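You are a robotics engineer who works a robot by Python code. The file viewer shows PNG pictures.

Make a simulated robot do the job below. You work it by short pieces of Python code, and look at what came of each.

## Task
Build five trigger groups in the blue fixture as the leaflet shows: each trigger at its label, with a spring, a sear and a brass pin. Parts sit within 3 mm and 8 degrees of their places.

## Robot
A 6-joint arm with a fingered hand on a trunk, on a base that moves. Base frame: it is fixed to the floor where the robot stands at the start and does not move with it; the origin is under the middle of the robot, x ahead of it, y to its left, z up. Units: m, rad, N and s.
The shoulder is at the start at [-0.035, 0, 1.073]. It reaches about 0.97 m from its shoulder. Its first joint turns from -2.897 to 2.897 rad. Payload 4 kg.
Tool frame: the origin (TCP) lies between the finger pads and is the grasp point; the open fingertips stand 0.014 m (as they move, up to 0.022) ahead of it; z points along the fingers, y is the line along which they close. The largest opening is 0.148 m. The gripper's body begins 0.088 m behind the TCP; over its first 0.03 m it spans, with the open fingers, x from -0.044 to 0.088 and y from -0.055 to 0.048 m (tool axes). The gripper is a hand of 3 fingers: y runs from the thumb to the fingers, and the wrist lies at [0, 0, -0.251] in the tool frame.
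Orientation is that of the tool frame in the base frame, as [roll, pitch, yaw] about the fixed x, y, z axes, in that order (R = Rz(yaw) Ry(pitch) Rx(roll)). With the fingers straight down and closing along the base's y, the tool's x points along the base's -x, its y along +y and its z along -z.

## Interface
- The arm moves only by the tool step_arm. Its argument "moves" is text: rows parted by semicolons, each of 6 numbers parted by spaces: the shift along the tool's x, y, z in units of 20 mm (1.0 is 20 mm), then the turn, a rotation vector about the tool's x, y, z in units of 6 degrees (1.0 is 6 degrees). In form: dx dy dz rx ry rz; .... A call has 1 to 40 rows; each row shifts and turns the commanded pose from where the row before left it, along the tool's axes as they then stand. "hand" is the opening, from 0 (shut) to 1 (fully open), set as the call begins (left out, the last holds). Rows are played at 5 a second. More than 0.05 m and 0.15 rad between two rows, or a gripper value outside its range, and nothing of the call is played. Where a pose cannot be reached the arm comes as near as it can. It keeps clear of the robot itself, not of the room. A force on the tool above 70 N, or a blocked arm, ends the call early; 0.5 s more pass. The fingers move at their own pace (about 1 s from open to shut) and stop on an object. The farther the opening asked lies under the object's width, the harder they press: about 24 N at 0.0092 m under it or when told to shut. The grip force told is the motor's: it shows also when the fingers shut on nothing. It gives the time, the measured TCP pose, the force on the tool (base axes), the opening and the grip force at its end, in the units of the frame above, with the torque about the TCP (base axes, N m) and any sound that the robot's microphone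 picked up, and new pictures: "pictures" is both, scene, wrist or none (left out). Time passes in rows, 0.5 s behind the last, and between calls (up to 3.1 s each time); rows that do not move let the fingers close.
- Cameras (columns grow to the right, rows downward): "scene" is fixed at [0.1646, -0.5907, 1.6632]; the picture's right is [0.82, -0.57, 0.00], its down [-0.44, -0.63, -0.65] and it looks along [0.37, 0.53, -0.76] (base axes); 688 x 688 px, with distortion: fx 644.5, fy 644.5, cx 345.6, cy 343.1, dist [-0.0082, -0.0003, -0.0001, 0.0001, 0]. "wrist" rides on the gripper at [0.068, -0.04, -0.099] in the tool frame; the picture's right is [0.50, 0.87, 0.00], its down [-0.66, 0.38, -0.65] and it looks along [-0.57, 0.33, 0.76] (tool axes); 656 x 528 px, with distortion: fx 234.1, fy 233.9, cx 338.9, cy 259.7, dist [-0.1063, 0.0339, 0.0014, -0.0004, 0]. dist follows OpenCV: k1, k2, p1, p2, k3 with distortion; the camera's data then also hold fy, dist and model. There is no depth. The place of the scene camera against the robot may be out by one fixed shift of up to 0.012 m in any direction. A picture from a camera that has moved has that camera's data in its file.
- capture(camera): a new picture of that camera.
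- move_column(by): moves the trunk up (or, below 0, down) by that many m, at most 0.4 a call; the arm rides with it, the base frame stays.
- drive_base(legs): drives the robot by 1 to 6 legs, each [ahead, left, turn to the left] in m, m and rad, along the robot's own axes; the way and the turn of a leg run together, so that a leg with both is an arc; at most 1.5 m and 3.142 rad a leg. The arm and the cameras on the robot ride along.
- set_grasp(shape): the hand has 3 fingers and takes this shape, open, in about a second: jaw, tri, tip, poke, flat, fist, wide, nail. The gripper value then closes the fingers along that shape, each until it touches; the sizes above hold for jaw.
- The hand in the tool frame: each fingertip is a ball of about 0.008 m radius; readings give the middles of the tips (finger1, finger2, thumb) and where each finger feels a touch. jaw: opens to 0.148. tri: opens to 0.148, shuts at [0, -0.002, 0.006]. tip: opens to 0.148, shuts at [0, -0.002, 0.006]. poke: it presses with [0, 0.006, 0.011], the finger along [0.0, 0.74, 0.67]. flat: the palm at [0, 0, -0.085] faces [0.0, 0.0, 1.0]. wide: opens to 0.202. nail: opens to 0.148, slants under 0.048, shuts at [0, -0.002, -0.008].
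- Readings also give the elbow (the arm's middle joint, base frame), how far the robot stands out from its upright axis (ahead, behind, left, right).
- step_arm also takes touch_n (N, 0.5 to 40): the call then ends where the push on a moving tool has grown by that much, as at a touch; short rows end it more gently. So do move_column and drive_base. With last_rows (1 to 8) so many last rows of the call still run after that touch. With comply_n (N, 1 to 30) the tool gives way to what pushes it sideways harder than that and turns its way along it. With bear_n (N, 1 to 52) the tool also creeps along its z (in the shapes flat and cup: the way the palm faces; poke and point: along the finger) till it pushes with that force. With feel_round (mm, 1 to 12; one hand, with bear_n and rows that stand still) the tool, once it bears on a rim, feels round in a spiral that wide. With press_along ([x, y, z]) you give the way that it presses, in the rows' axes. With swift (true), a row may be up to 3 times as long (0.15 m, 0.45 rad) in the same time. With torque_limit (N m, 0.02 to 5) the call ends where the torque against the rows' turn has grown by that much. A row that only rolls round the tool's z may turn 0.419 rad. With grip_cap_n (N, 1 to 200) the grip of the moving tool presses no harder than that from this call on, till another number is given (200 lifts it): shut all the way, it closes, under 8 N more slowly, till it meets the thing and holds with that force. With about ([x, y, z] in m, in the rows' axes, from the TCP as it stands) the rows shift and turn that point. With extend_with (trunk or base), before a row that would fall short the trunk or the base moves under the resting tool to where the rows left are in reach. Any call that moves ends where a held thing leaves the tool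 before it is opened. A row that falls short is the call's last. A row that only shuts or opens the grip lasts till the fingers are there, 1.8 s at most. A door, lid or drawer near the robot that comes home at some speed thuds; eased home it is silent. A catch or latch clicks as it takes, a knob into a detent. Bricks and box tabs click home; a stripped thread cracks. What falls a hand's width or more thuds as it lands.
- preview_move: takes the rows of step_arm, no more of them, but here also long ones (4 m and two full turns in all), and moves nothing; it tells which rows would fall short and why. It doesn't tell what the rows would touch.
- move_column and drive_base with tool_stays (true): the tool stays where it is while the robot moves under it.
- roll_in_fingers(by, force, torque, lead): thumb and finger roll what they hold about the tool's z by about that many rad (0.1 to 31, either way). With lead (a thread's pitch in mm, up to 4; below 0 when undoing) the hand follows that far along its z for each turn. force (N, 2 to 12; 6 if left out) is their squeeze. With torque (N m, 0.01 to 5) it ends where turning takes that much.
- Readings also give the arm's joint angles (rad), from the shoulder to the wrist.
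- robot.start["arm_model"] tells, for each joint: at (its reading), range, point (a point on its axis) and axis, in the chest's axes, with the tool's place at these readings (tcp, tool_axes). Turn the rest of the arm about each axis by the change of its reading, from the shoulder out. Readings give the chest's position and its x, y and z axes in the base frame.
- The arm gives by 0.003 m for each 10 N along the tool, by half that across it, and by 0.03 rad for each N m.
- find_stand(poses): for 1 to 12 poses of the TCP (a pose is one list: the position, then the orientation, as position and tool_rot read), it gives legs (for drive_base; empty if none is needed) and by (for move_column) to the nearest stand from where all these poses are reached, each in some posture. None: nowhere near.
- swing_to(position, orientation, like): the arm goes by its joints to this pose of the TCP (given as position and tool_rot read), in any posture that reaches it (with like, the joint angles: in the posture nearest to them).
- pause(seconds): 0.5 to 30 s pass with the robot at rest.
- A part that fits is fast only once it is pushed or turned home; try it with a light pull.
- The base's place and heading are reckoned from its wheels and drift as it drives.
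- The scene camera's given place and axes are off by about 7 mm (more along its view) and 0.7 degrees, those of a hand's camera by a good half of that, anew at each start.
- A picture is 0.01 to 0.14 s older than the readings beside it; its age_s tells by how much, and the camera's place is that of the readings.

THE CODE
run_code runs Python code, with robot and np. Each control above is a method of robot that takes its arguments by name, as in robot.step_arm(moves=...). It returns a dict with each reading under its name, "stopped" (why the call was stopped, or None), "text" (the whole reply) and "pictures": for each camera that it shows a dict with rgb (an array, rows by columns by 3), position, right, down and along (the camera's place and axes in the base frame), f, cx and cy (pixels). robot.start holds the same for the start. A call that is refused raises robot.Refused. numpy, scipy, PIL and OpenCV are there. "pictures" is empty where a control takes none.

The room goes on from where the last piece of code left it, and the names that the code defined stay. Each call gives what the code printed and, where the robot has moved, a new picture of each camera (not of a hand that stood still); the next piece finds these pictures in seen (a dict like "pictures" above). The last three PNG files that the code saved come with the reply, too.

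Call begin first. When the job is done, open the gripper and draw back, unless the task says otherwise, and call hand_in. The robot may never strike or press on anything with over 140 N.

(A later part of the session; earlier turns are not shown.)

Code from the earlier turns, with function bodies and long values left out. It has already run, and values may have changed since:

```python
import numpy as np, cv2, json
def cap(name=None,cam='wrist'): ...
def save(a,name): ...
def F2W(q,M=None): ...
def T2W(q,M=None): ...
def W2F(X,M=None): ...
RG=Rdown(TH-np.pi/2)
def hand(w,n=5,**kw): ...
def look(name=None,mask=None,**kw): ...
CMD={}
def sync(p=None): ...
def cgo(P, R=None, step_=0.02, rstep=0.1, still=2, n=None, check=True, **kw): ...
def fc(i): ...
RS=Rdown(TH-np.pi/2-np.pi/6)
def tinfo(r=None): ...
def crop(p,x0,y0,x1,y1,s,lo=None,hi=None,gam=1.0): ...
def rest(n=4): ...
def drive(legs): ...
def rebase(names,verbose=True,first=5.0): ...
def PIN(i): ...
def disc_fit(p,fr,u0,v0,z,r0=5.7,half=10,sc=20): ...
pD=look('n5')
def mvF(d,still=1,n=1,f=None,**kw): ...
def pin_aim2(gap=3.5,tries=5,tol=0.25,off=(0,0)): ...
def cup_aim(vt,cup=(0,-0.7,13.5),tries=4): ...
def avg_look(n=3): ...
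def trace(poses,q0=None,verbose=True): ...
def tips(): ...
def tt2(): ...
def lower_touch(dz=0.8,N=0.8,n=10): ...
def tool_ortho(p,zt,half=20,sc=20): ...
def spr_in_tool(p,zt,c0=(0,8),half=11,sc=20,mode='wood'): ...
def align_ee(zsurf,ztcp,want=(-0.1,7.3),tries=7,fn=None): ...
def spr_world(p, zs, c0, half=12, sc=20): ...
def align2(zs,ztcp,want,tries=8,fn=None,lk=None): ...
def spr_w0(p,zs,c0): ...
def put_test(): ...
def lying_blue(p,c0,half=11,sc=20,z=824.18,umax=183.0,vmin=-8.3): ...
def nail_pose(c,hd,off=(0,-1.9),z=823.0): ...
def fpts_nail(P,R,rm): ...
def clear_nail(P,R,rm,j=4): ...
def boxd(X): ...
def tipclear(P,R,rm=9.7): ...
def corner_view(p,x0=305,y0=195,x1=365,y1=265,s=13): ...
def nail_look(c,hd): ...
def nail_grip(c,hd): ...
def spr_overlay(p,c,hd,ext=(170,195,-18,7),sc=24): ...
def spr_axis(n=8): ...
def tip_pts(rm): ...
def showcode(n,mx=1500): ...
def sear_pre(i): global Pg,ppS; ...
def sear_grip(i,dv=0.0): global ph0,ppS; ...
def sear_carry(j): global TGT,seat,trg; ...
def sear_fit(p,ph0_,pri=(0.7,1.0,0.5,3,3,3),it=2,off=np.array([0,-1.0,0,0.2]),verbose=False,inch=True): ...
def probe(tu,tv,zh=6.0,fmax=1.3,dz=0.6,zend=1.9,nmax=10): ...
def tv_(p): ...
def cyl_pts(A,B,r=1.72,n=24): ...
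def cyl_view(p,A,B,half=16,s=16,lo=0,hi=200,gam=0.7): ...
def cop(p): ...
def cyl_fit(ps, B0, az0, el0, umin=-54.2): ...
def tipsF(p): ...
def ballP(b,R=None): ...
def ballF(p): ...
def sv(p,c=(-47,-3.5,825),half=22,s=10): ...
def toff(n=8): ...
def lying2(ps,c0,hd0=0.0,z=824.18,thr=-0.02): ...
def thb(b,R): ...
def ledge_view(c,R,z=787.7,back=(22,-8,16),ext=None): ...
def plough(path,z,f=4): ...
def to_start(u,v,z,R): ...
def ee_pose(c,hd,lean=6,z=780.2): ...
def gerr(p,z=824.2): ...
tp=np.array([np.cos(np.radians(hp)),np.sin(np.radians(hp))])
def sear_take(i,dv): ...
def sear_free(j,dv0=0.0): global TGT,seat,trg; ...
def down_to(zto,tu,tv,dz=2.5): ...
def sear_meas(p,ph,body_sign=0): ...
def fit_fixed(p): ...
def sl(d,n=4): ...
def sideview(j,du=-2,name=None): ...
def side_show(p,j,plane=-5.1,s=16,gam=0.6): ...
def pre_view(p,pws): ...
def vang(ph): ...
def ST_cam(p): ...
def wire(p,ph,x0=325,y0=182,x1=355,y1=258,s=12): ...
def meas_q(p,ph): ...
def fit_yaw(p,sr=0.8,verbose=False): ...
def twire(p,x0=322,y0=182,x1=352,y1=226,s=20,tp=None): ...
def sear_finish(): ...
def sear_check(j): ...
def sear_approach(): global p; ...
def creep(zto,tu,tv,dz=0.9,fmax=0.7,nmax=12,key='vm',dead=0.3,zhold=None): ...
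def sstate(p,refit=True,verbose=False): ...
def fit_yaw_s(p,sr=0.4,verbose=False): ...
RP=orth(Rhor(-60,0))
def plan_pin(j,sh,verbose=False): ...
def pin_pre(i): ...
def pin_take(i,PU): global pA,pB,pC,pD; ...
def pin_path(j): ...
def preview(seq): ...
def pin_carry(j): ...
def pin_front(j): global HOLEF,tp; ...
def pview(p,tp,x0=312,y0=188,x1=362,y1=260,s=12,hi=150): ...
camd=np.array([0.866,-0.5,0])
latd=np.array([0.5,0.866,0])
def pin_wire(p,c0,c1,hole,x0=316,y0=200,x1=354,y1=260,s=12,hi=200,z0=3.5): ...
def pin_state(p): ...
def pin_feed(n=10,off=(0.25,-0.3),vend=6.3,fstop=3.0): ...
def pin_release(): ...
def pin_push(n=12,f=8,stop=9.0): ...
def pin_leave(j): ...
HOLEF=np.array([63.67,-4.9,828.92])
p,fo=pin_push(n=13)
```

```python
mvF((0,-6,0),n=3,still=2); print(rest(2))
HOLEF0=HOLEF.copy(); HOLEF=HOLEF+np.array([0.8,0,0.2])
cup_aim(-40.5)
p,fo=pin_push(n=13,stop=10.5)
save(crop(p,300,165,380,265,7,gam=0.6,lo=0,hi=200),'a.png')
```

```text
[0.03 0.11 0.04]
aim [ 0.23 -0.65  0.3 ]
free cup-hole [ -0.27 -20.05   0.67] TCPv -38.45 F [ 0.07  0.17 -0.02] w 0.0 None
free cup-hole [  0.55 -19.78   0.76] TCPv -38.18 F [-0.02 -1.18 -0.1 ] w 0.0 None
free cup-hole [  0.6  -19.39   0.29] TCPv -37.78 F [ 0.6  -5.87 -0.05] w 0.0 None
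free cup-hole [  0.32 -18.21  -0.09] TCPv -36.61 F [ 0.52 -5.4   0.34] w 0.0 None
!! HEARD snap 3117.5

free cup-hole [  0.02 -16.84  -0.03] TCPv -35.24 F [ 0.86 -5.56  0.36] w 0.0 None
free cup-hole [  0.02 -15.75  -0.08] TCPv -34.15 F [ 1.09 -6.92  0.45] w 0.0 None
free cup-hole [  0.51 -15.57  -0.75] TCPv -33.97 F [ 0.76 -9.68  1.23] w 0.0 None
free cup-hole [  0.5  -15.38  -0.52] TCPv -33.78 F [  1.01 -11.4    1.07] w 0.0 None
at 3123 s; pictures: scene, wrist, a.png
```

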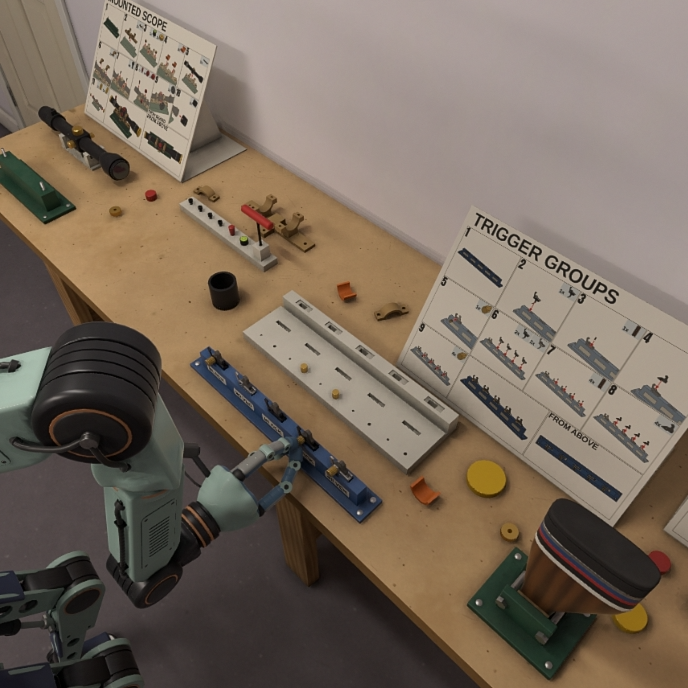

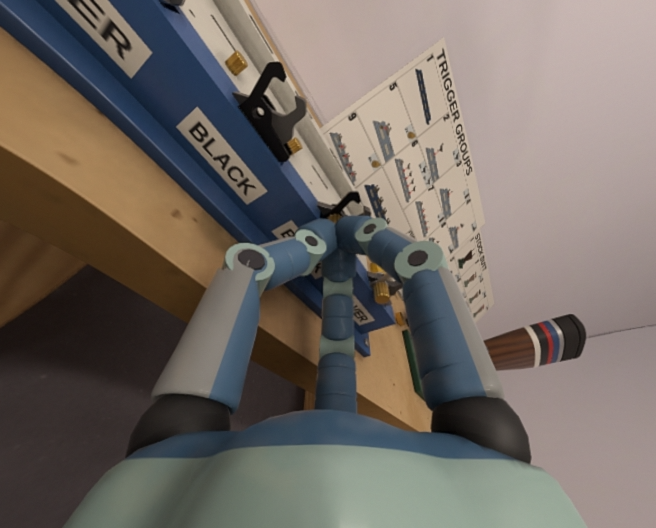

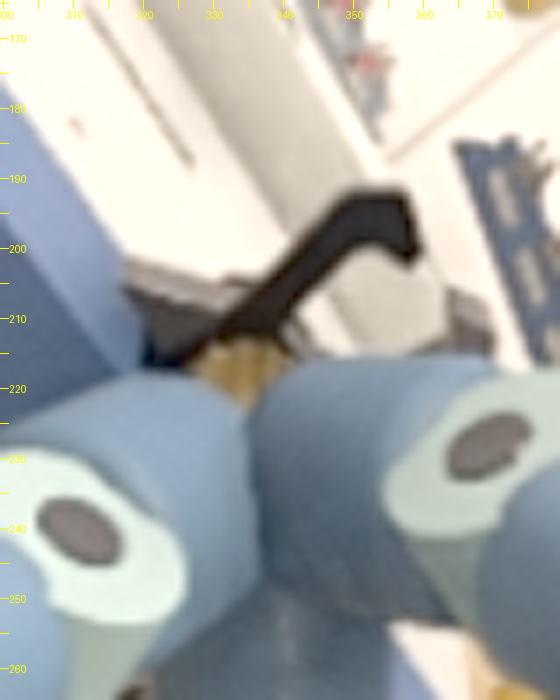

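```python
p,a=pin_leave(3); save(a,'b.png')
x1,x2=pin_pre(2)
seq=[(np.r_[CMD['P'][:2],0.91],RS)]+pin_path(2)+[(F2W((fc(2)-7.7,-60,829)),RP),(F2W((fc(2)-7.7,-25,829)),RP)]
trace([(CMD['P'],CMD['R'])]+seq); preview(seq)
```

```text
[ 32.    3.7 990.5] {'n': 474, 'inl': 0.97, 'd': [0.2, 0.5, 0.4, 0.9, -0.4, 0.1], 'sd': [0.16, 0.27, 0.25]}
[ 73.9  19.5 861.8] {'n': 370, 'inl': 0.88, 'd': [-0.0, 1.0, -0.0, 0.7, 0.2, -0.4], 'sd': [0.13, 0.17, 0.1]} [22.97 18.27  5.56] [23. 18.]
[ 23.3  18.6 835. ] {'n': 450, 'inl': 0.88, 'd': [-0.5, 0.3, -0.1, -0.0, -0.1, -0.0], 'sd': [0.11, 0.22, 0.07]} [23.03 18.13  5.45]
[ 28. 101. 910.] [0.11 0.74 0.   1.1  0.02 1.13 0.22] min|q6| 1.04 True
[ -8.  10. 930.] [0.11 0.41 0.   1.67 0.06 0.81 0.46] min|q6| 0.81 True
[ -8.  -0. 930.] [0.17 0.26 0.   2.02 0.56 0.33 0.2 ] min|q6| 0.33 True
[ -8. -15. 925.] [ 0.25  0.25  0.    2.31  2.32  0.46 -1.61] min|q6| 0.25 True
[ -8. -35. 910.] [ 0.34  0.45  0.    2.49  2.59  1.12 -2.02] min|q6| 0.61 True
[ -8. -48. 880.] [ 0.38  0.85  0.    2.44  2.57  1.78 -2.21] min|q6| 1.3 True
[ -8. -50. 855.] [ 0.37  1.    0.    2.36  2.55  1.92 -2.25] min|q6| 1.85 True
[ -8. -60. 829.] [ 0.38  1.08  0.    2.33  2.53  1.96 -2.28] min|q6| 1.94 True
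[ -8. -25. 829.] [ 0.33  1.06  0.    2.26  2.61  1.89 -2.21] min|q6| 1.89 True
19 every row is in reach
fingertips at the last pose, as now bent (base frame): [[0.376, -0.058, 0.847], [0.379, -0.074, 0.817], [0.372, -0.041, 0.817]]
at 3138 s; pictures: scene, wrist, b.png, a.png
```

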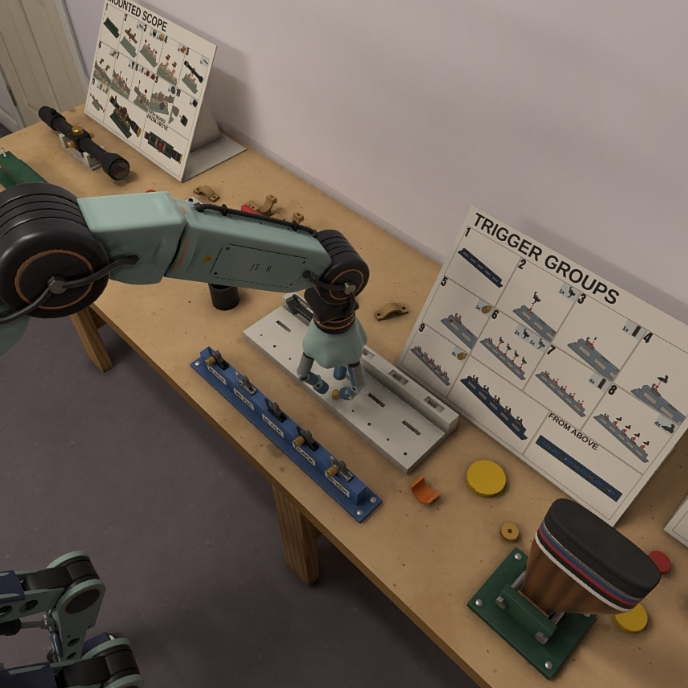

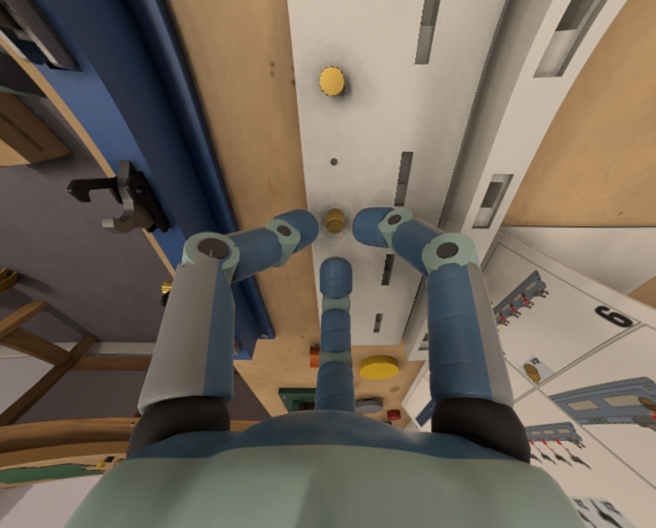

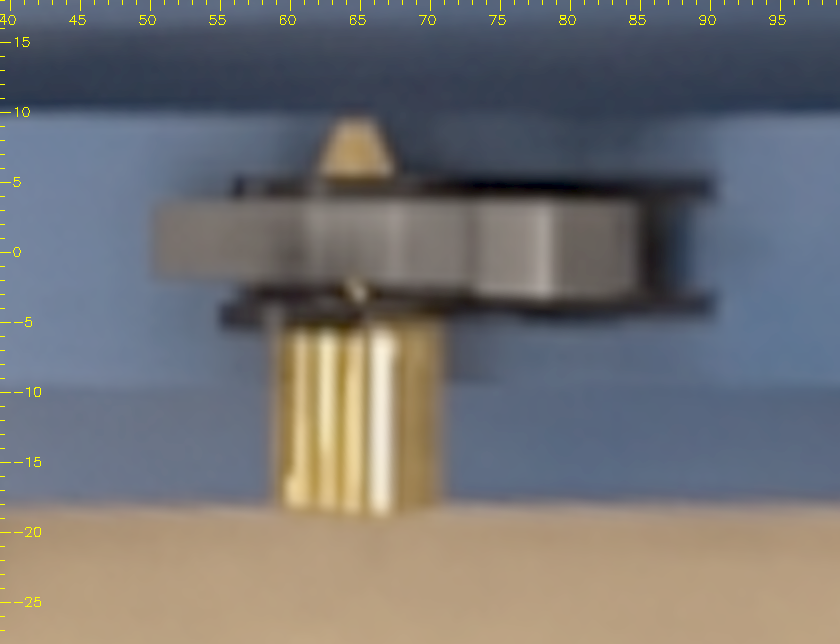

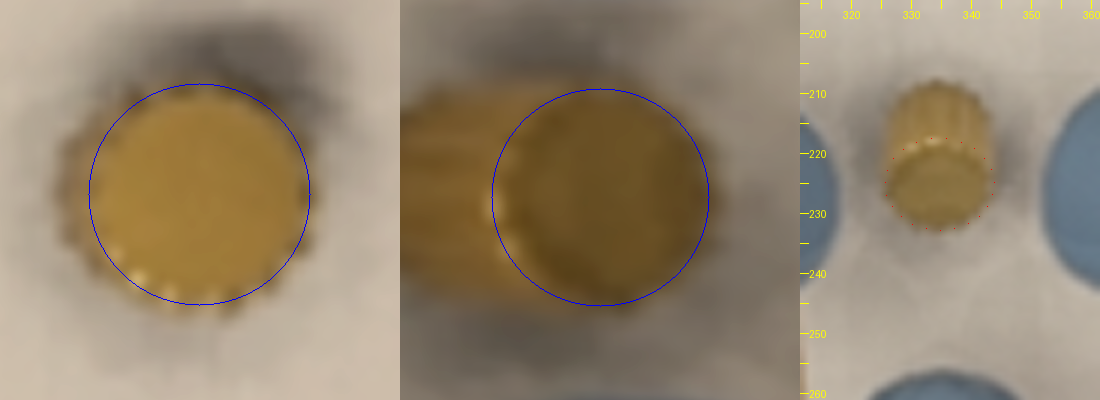

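```python
cgo(np.r_[CMD['P'][:2],0.915],RS,still=0,step_=0.015); cgo(F2W((fc(3)+15,70,915)),RG,still=2)
drive([[-0.03,0.09,0]])
cap('rb3'); rebase(['rb3'],verbose=True); sync()
p=look(); print(p['q'],W2F(p['tool'][0]).round(1))
for j in (2,1): print(j,*plan_pin(j,(0,0)))
```

```text
position: [0.4493, -0.0443, 0.9132]
    robot x, y, heading: [-0.137, 0.0912, -0.01]
    chest position: [-0.2023, 0.0959, 1.0781]
    chest axes: [[0.9858, -0.0084, -0.1678], [0.0083, 1.0, -0.0011], [0.1678, -0.0003, 0.9858]]
0 rb3 {'n': 684, 'inl': 0.93, 'd': [1.6, 0.3, 0.3, -2.2, 0.4, 0.7], 'sd': [0.33, 0.34, 0.24]} [ 1.5  0.7 -0.1] [1.2 2.  0.3]
1 rb3 {'n': 684, 'inl': 0.93, 'd': [-0.1, -0.4, -0.0, -1.3, 0.4, -0.1], 'sd': [0.23, 0.28, 0.19]} [-0.2  0.2 -0.2] [ 0.8  1.  -0.3]
2 rb3 {'n': 684, 'inl': 0.93, 'd': [0.0, -0.2, 0.1, -1.1, 0.2, 0.0], 'sd': [0.23, 0.28, 0.19]} [-0.   0.  -0.2] [ 0.7  0.8 -0.1]
BASE [ 0.0025 -0.0004  0.    ] [0.     0.     0.0023]
{'n': 684, 'inl': 0.92, 'd': [0.0, -0.3, 0.2, -0.8, 0.1, -0.0], 'sd': [0.18, 0.23, 0.16]} [ -9.9  56.  913.2]
2 True 0.48 [0.24 1.04 0.   0.79 0.05 1.15 0.08] [ 0.59  1.06  0.    2.13  2.36  1.77 -2.16]
1 True 0.37 [0.14 0.93 0.   1.02 0.03 1.03 0.19] [ 0.42  1.06  0.    2.26  2.5   1.89 -2.23]
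at 3143 s; pictures: scene, wrist
```

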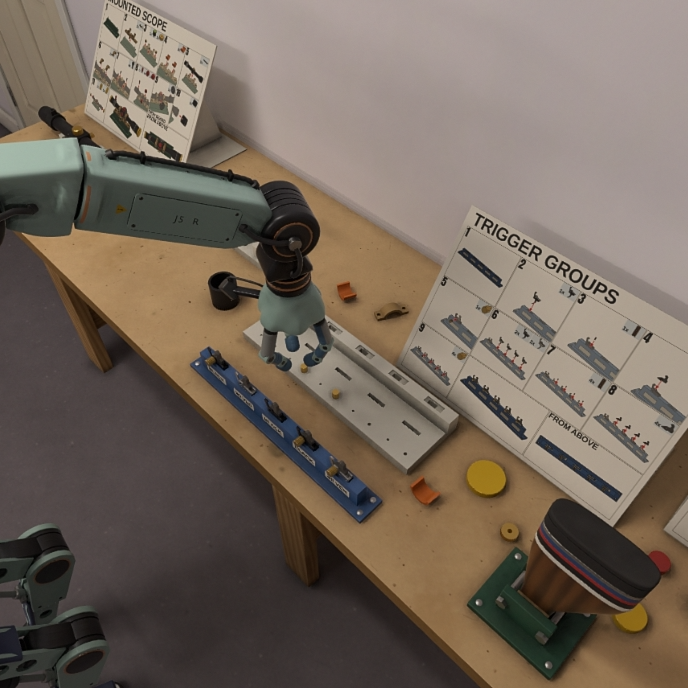

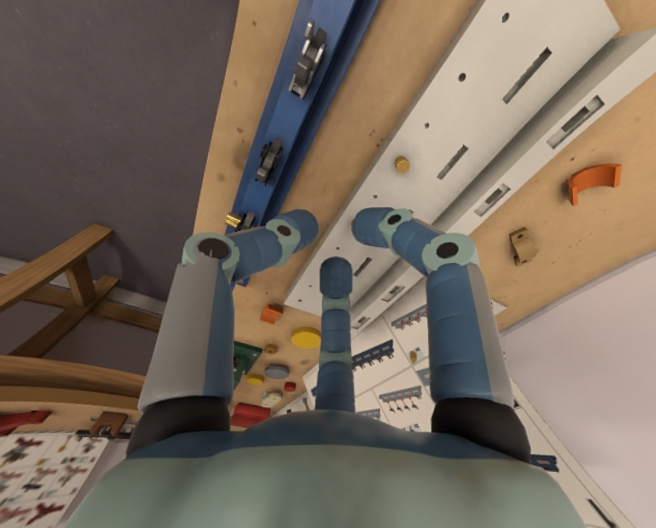

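```python
cgo(T2W((23,18,895)),RS,still=0,hand=0.16,step_=0.02); cgo(T2W((23,18,845)),RS,still=1,step_=0.015)
p=avg_look(2); x2,im2=disc_fit(p,T2W,*PIN(2),809.5); print(p['q'],x2.round(2))
pin_take(2,(23.05,18.05))
```

```text
{'n': 466, 'inl': 0.87, 'd': [0.0, -0.0, 0.1, -0.5, -0.0, 0.0], 'sd': [0.09, 0.15, 0.09], 'shift': np.float64(1.0)} [22.86 18.07  5.46]
  e [-0.07  2.02  0.52] [ 1.3  5.1 -0.4] 0.84 [-0.09, 0.17, 0.06]
  e [ 0.19 -0.91 -0.44] [ 1.6  5.1 -0.4] 0.85 [-0.15, 0.49, 0.2]
  e [-0.33 -0.24  0.56] [ 1.4  5.1 -0.7] 0.85 [0.02, -0.01, 0.05]
[ 22.79  17.82 813.76] t 3151.5 r [19.5 20.1 19.9] w 24.3 gf 0.0 touch None
t 3153.7 r [11.3 11.8 12. ] w 10.9 gf 4.9 touch [[5.1, 3.0, 5.5], [-5.3, 3.3, 5.0], [0.0, -6.2, 4.9]]
[ 22.3   17.85 813.7 ]
True t 3154.7 r [11.3 11.8 12. ] w 10.9 gf 4.8 touch [[5.2, 2.6, 5.0], [-5.2, 2.6, 5.3], [0.2, -5.5, 5.0]]
True t 3155.9 r [12.1 11.8 12. ] w 10.9 gf 5.1 touch [[5.0, 2.1, 5.3], [-4.5, 2.7, 5.2], [-0.4, -5.9, 5.2]]
t 3157.0 r [12.1 11.8 12. ] w 10.9 gf 5.2 touch [[4.8, 2.6, 5.0], [-4.3, 3.4, 5.8], [-0.3, -5.7, 5.4]]
at 3157 s; pictures: scene, wrist, a.png
```

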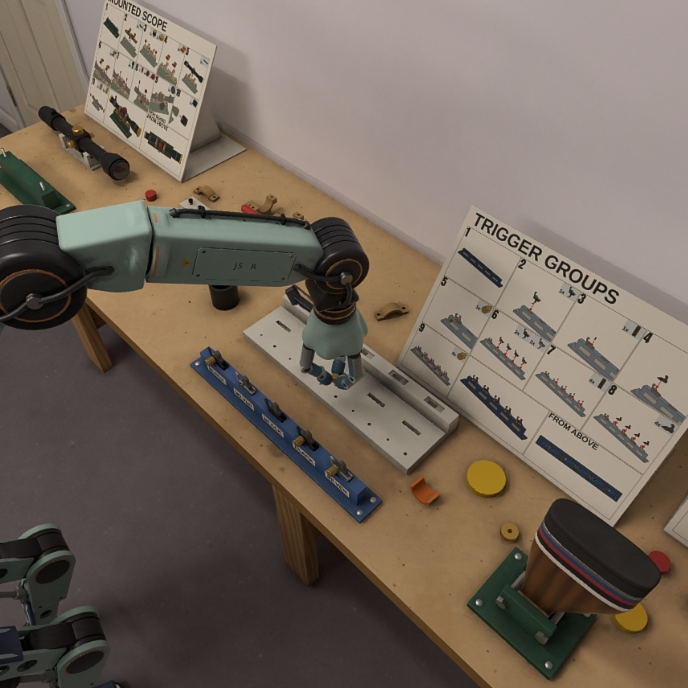

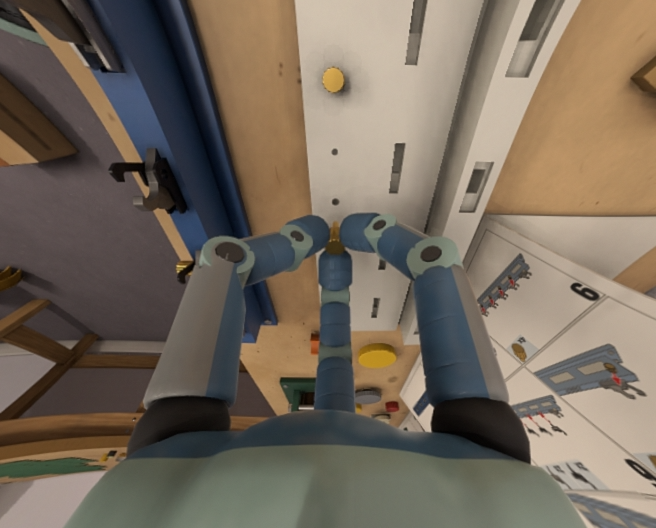

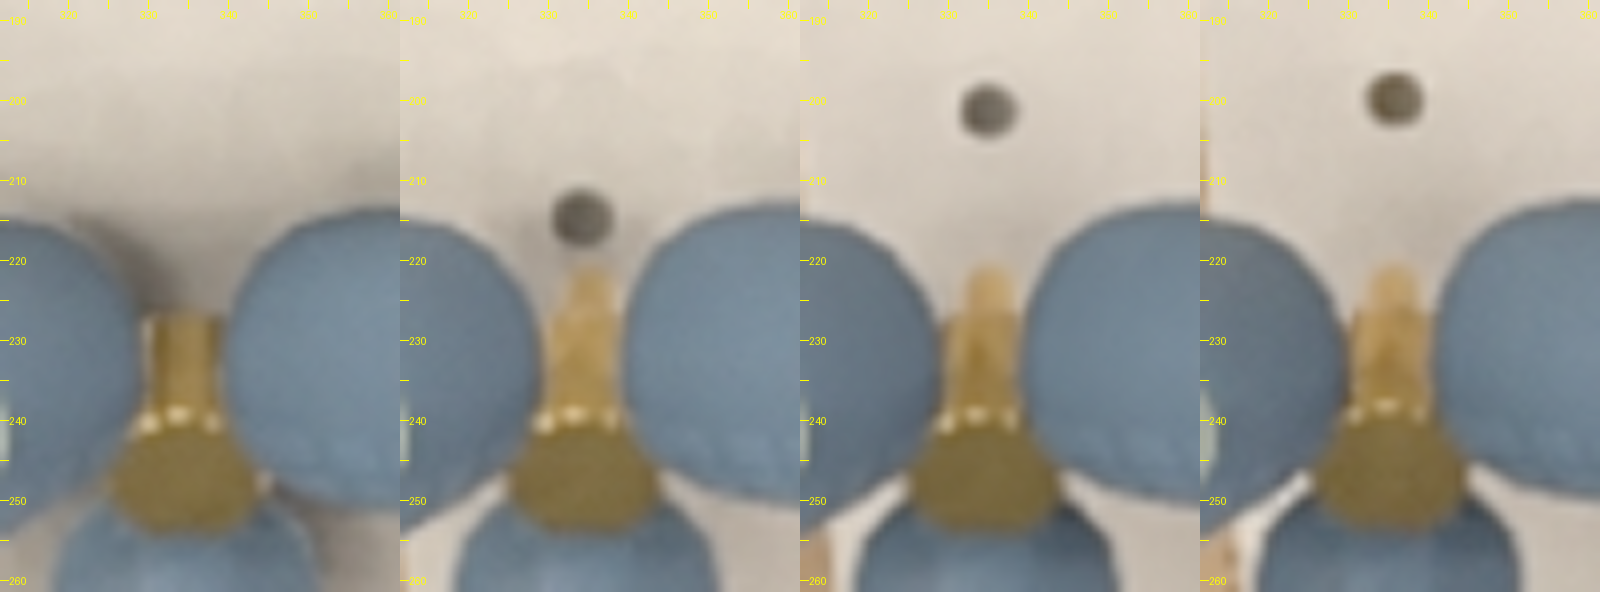

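```python
PINT=np.array([0,0,28.1])
p=pin_carry(2); p=pin_front(2)
save(np.hstack([crop(p,316,200,354,260,12,gam=0.5,lo=0,hi=120),pin_wire(p,(0,0),(0,0),HOLEF,hi=150,z0=4.2),pin_wire(pD,(0,0),(0,0),None,hi=230,z0=4.2)]),'a.png'); save(pview(p,tp,hi=100),'b.png')
```

```text
[ -8.97 -52.19 853.49] {'n': 685, 'inl': 0.91, 'd': [-0.8, 1.3, -0.1, 0.8, -1.0, 1.5], 'sd': [0.19, 0.15, 0.17]} [ 2.7  0.1 -5.7] t 3168.3 r [12.4 11.8 11.7] w 10.7 gf 4.8 touch [[5.1, 2.7, 4.7], [-5.4, 2.7, 5.1], [0.5, -6.6, 5.2]] [0.576, 0.981, 0.0, 2.185, 2.381, 1.756, -2.14]
[ -7.38 -46.63 830.09] {'n': 558, 'inl': 0.9, 'd': [-0.8, 1.7, -0.2, 1.2, -1.0, -0.1], 'sd': [0.17, 0.13, 0.13]} [ 2.3  0.9 -3.5] t 3169.8 r [11.5 11.8 11.7] w 10.0 gf 5.3 touch [[5.0, 3.5, 4.0], [-5.6, 2.9, 4.0], [0.4, -5.8, 4.8]]
{'d': array([-0.88,  0.05,  0.02, -0.03, -0.01, -0.07]), 'sd': array([0.19, 0.24, 0.14, 0.39, 0.36, 0.58]), 'sc': 122.2, 'n': 276, 'inl': 0.55} [ -8.18  -4.93 829.1 ] nominal [ -7.65  -5.   829.01] [-0.2  0.4  0.1]
tip [ -7.29 -18.53 830.15] HOLEF [ -8.23  -4.93 829.15]
at 3170 s; pictures: scene, wrist, a.png, b.png
```

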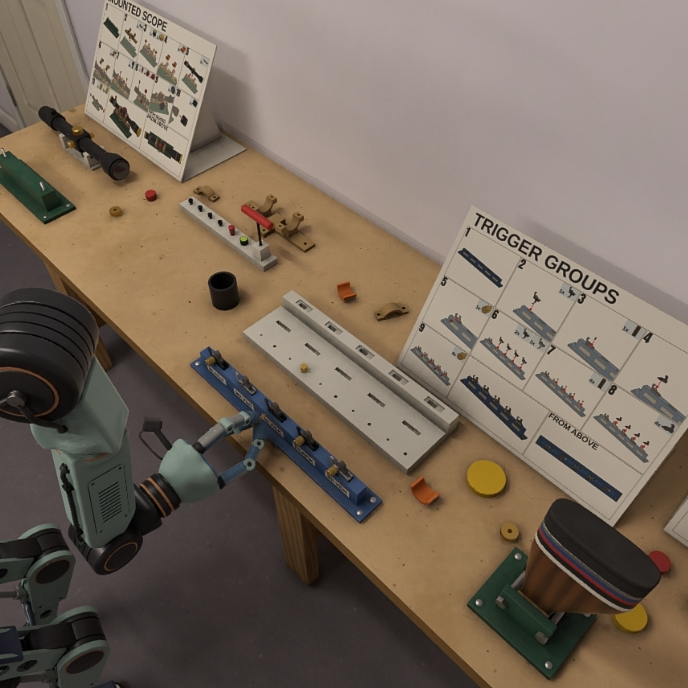

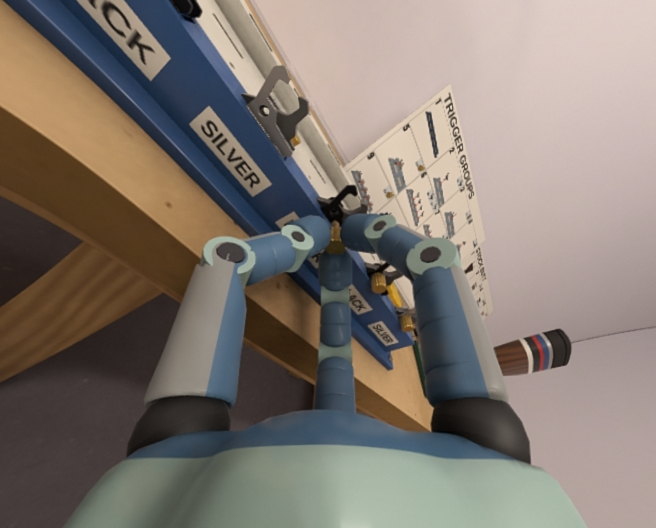

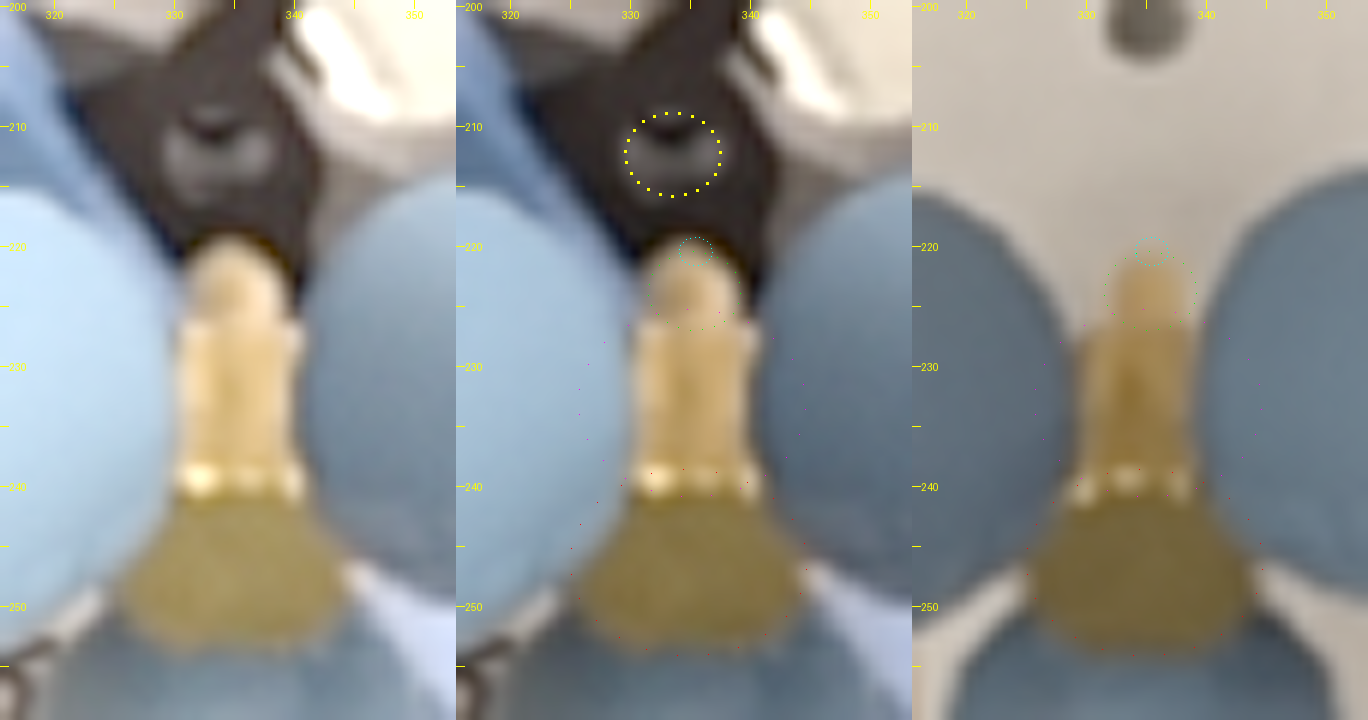

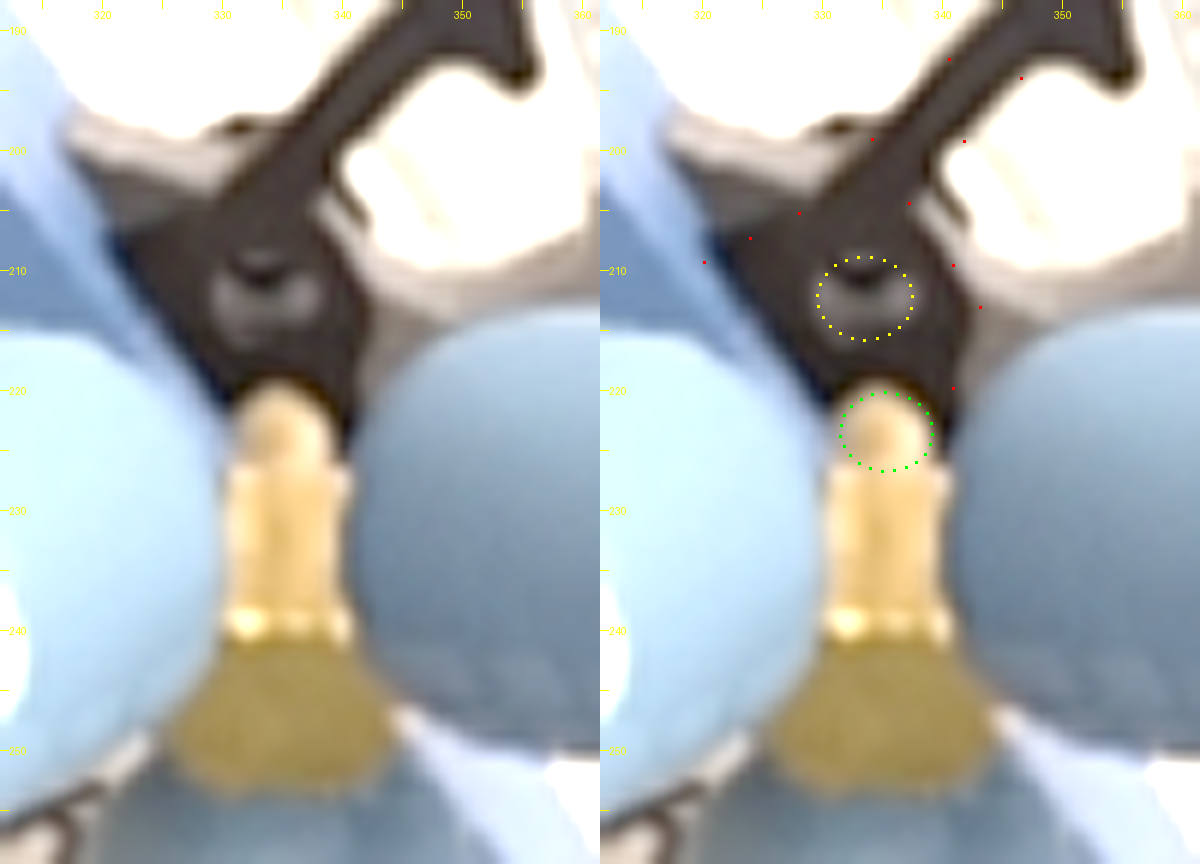

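```python
PINT=-0.3*camd-0.1*latd+np.array([0,0,27.9]); HOLEF=np.array([-8.25,-5.0,829.05])
p,e=pin_aim2(6.0,off=(0.25,-0.3),tol=0.35); p=avg_look(2); print(pin_state(p).round(2),p['q'])
save(np.hstack([crop(p,316,200,354,260,12,gam=0.5,lo=0,hi=120),pin_wire(p,(0,0),(-0.3,-0.1),HOLEF,hi=150,z0=4.0)]),'b.png')
p,x,fo=pin_feed(n=11,vend=6.0)
```

```text
aimed [0.39 0.04 0.04]
[-0.15 -6.03 -0.35] {'n': 568, 'inl': 0.9, 'd': [-1.0, 1.3, 0.8, 0.3, -0.9, 1.5], 'sd': [0.14, 0.12, 0.12]}
free tip-hole [-0.15 -4.53 -0.37] F [ 0.1  -0.11 -0.22] w 0.0095 [0.006  0.006  0.0046]
free tip-hole [ 0.67 -3.96 -0.29] F [ 0.01 -0.31 -0.04] w 0.0092 [0.0063 0.0057 0.0052]
free tip-hole [-0.08 -1.71 -0.33] F [0.25 0.24 0.17] w 0.0089 [0.0061 0.0062 0.0053]
free tip-hole [ 0.63 -0.92 -0.48] F [0.05 0.35 0.03] w 0.0089 [0.0067 0.006  0.0049]
free tip-hole [ 0.21  0.28 -0.44] F [ 0.62 -0.5   0.18] w 0.0089 [0.0057 0.0056 0.0051]
free tip-hole [ 0.38  1.82 -0.53] F [ 0.44 -1.48  0.03] w 0.0096 [0.0059 0.006  0.0051]
free tip-hole [ 0.36  3.01 -0.25] F [-0.02 -2.52  0.15] w 0.0098 [0.0069 0.0048 0.0049]
free tip-hole [-0.15  4.91 -0.16] F [ 0.37 -1.16  0.46] w 0.01 [0.0056 0.0052 0.0049]
free tip-hole [-0.26  5.56 -0.05] F [ 0.32 -2.16  0.28] w 0.0103 [0.0069 0.0057 0.0046]
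free tip-hole [0.4  6.53 0.13] F [-0.1  -3.15  0.36] w 0.0107 [0.0051 0.0052 0.0048]
t 3189.6 r [11.7 10.8 11.7] w 10.7 gf 5.2 touch [[4.5, 3.1, 5.1], [-5.4, 3.4, 5.2], [1.2, -6.0, 4.8]] TCP [ -8.19 -26.37 829.36]
at 3190 s; pictures: scene, wrist, b.png, a.png
```

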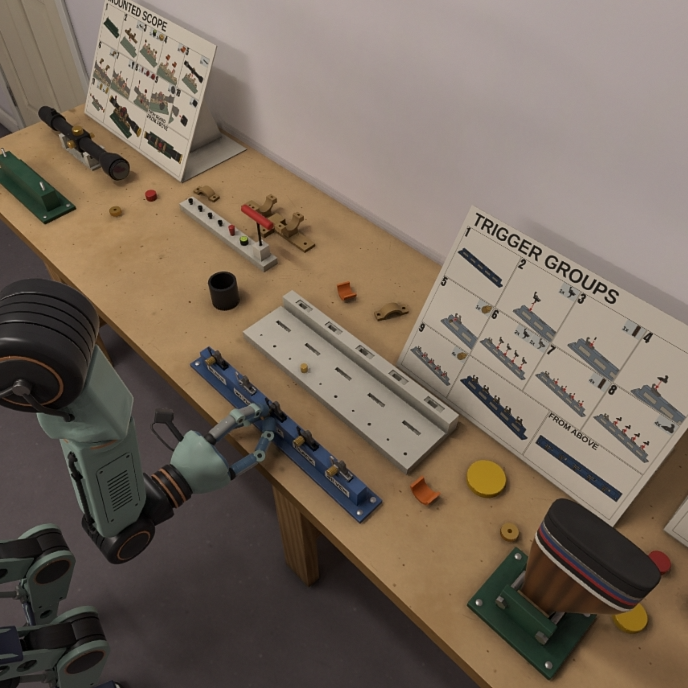

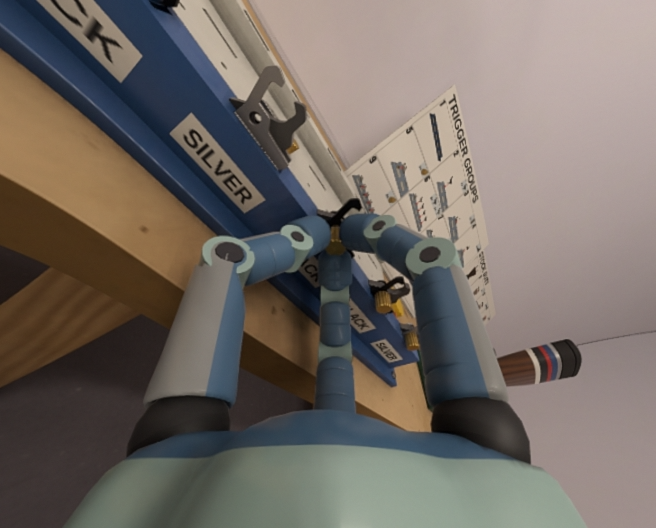

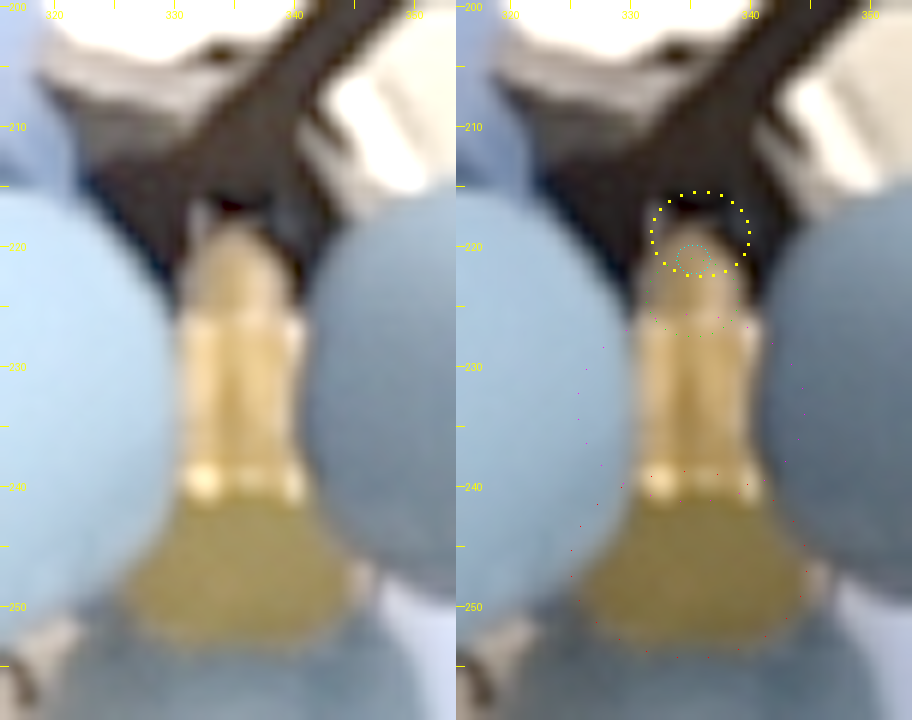

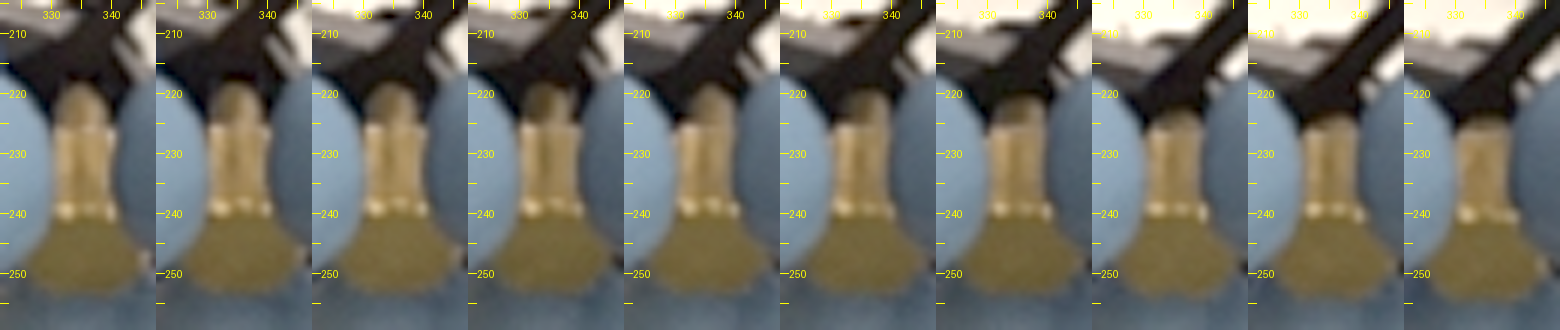

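```python
p=pin_release()
```

```text
eased TCP [ -8.14 -26.36 829.35] tip-hole [0.46 6.54 0.13] F [-0.2  -2.75  0.48] w 0.0107 touch [[0.0049, 0.0032, 0.005], [-0.0045, 0.0038, 0.0059], [0.0011, -0.0052, 0.004]]
t 3192.5 r [12.8 13.2 11.7] w 11.1 gf 0.1 touch [[4.7, 2.9, 6.1], [-5.1, 3.5, 5.4], [1.0, -6.2, 5.2]] None
t 3193.8 r [12.4 13.2 13. ] w 14.0 gf 0.1 touch [[5.4, 3.8, 5.1], [-5.7, 1.8, 5.2], [0.2, -5.3, 4.3]] None
open TCP [ -8.11 -26.   829.26] tip-hole [0.49 6.9  0.03] F [-0.03  0.12 -0.09] w 0.0139 touch [[0.005, 0.0031, 0.0055], [-0.0049, 0.0025, 0.0045], [0.0011, -0.0056, 0.0049]]
back TCP [ -8.23 -46.33 829.14] tip-hole [  0.36 -13.43  -0.07] F [-0.09 -0.21 -0.01] w 0.0147 touch None
at 3198 s; pictures: scene, wrist, a.png
```

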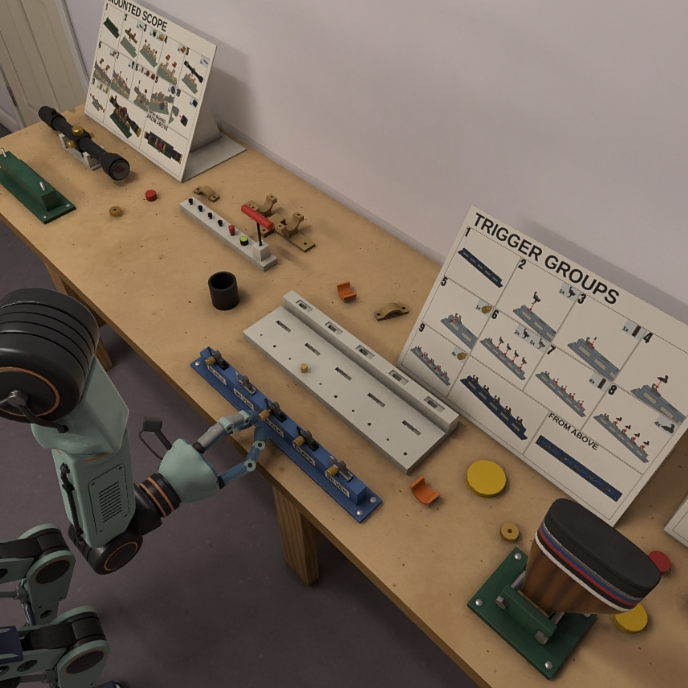

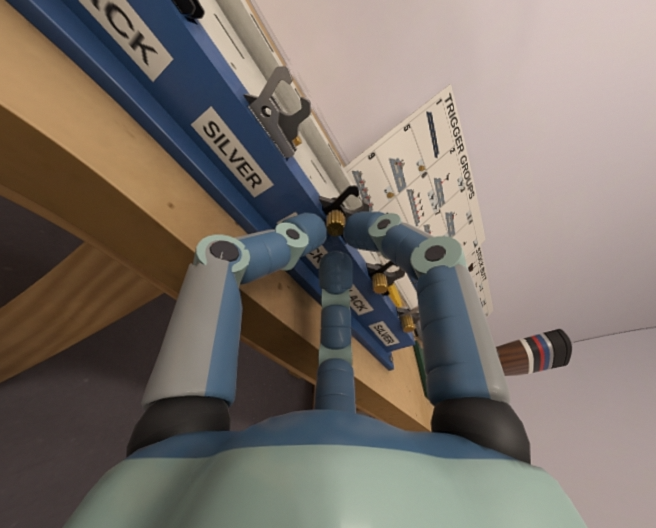

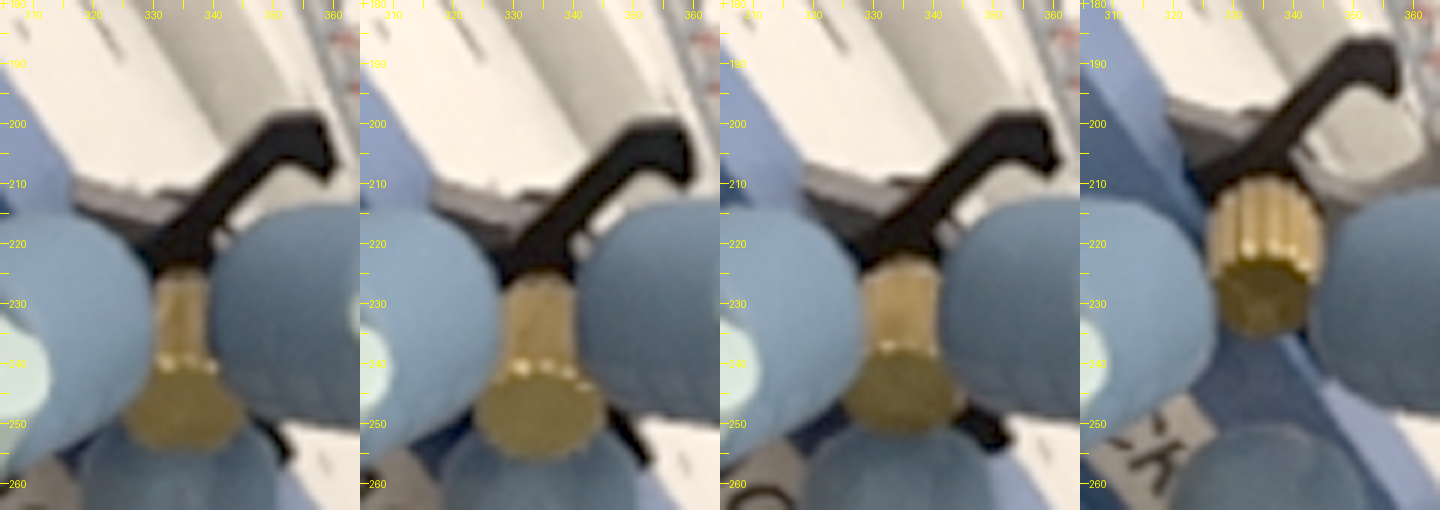

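```python
hand(0.0,6,grip_cap_n=12); print(tinfo())
HOLEF=HOLEF+np.array([0.5,0,0.2])
cup_aim(-42.5)
p,fo=pin_push(n=13,stop=9.5)
save(crop(p,300,165,380,265,7,gam=0.6,lo=0,hi=200),'a.png')
```

```text
t 3199.9 r [5.5 7.6 6.4] w 0.0 gf 12.0 touch None
aim [0.26 0.19 0.4 ]
free cup-hole [ -0.25 -22.87  -0.33] TCPv -41.38 F [ 0.01 -0.06 -0.09] w 0.0 None
free cup-hole [ -0.18 -21.82  -0.18] TCPv -40.32 F [ 0.28 -0.56  0.31] w 0.0 None
free cup-hole [  0.4  -21.41   0.14] TCPv -39.92 F [ 0.05 -2.88  0.65] w 0.0 None
free cup-hole [ -0.15 -20.69   0.28] TCPv -39.19 F [ 0.18 -4.21  0.8 ] w 0.0 None
free cup-hole [  0.15 -19.69   0.31] TCPv -38.19 F [-0.1  -5.57  1.38] w 0.0 None
free cup-hole [  0.22 -19.3    0.72] TCPv -37.8 F [-0.01 -5.53  1.09] w 0.0 None
free cup-hole [  0.04 -17.43  -0.2 ] TCPv -35.93 F [ 0.36 -5.22  1.48] w 0.0 None
!! HEARD snap 3213.6

free cup-hole [  0.22 -16.25  -0.11] TCPv -34.76 F [-0.26 -4.96  1.26] w 0.0 None
free cup-hole [  0.7  -15.11  -0.05] TCPv -33.61 F [-0.61 -6.93  2.13] w 0.0 None
free cup-hole [  0.08 -15.13   0.26] TCPv -33.63 F [  0.55 -11.16   2.83] w 0.0 None
at 3218 s; pictures: scene, wrist, a.png
```

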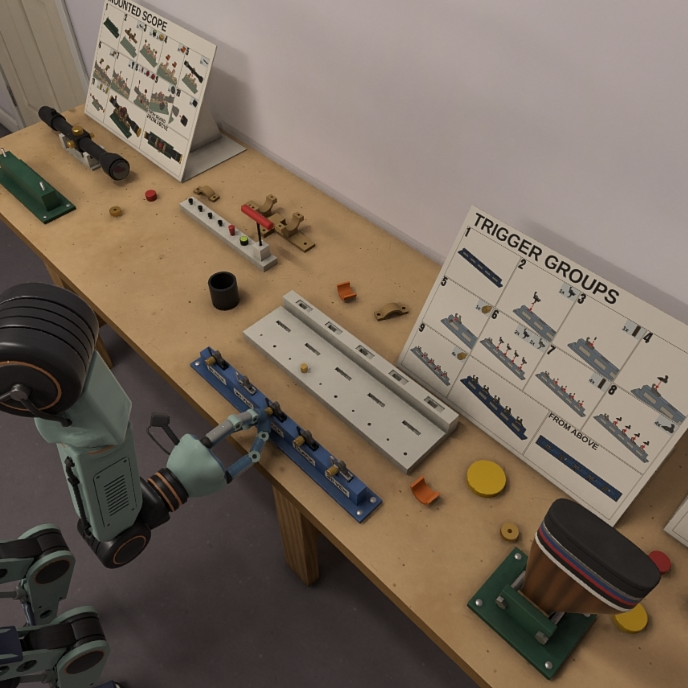

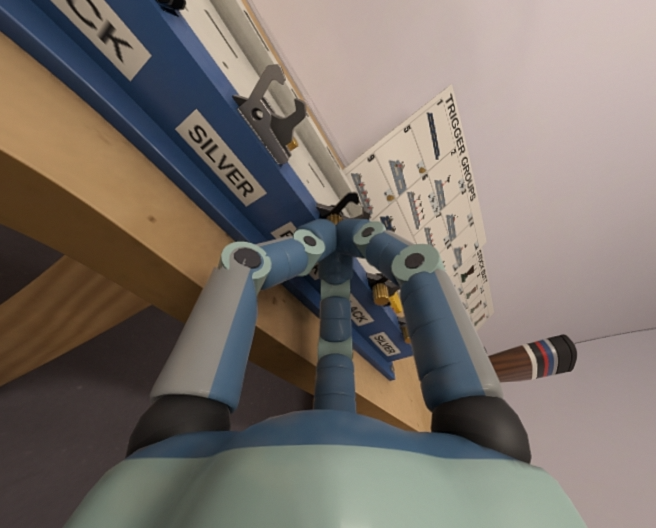

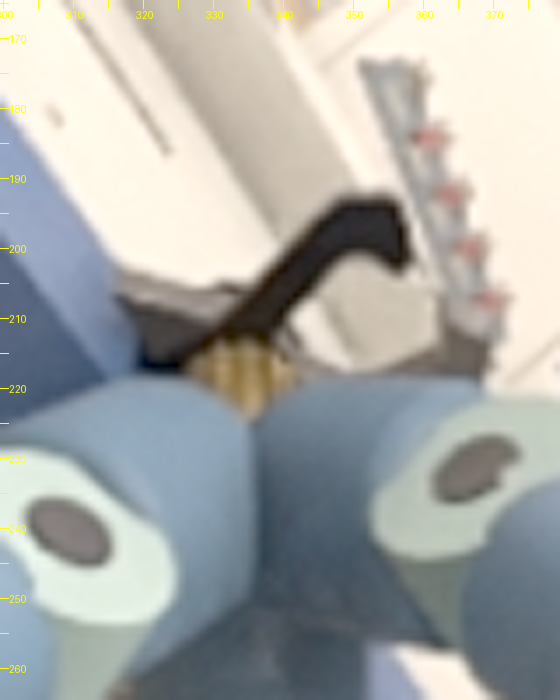

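```python
p,a=pin_leave(2); save(a,'b.png')
x1,x2=pin_pre(1)
seq=[(np.r_[CMD['P'][:2],0.91],RS)]+pin_path(1)+[(F2W((fc(1)-7.7,-60,829)),RP),(F2W((fc(1)-7.7,-25,829)),RP)]
trace([(CMD['P'],CMD['R'])]+seq); preview(seq)
```

```text
[-41.3   3.4 990.8] {'n': 500, 'inl': 0.95, 'd': [-0.0, 0.6, 1.0, 0.2, 0.6, -0.3], 'sd': [0.16, 0.26, 0.24]}
[ -2.9  19.8 862.7] {'n': 546, 'inl': 0.87, 'd': [-0.3, 0.6, 1.4, 0.2, -0.2, -0.2], 'sd': [0.13, 0.21, 0.1]} [-53.49  18.3    5.59] [-53.0514  18.    ]
[-53.9  18.6 836.2] {'n': 624, 'inl': 0.85, 'd': [-0.5, 0.3, 0.5, 0.5, -1.4, 1.5], 'sd': [0.09, 0.14, 0.07]} [-53.51  18.1    5.45]
[-48. 101. 910.] [0.14 0.8  0.   0.98 0.02 1.19 0.2 ] min|q6| 1.1 True
[-80.  10. 930.] [0.15 0.45 0.   1.59 0.07 0.85 0.41] min|q6| 0.85 True
[-80.   0. 930.] [0.21 0.3  0.   1.95 0.57 0.37 0.16] min|q6| 0.37 True
[-80. -15. 925.] [ 0.3   0.28  0.    2.24  2.19  0.46 -1.51] min|q6| 0.28 True
[-80. -35. 910.] [ 0.38  0.46  0.    2.42  2.53  1.09 -1.97] min|q6| 0.6 True
[-80. -48. 880.] [ 0.42  0.83  0.    2.39  2.53  1.71 -2.17] min|q6| 1.25 True
[-80. -50. 855.] [ 0.42  0.98  0.    2.31  2.52  1.86 -2.21] min|q6| 1.79 True
[-80. -60. 829.] [ 0.43  1.07  0.    2.28  2.5   1.9  -2.25] min|q6| 1.88 True
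[-80. -25. 829.] [ 0.37  1.04  0.    2.21  2.57  1.83 -2.18] min|q6| 1.83 True
19 every row is in reach
fingertips at the last pose, as now bent (base frame): [[0.363, 0.013, 0.849], [0.366, -0.004, 0.819], [0.361, 0.03, 0.819]]
at 3233 s; pictures: scene, wrist, b.png, a.png
```

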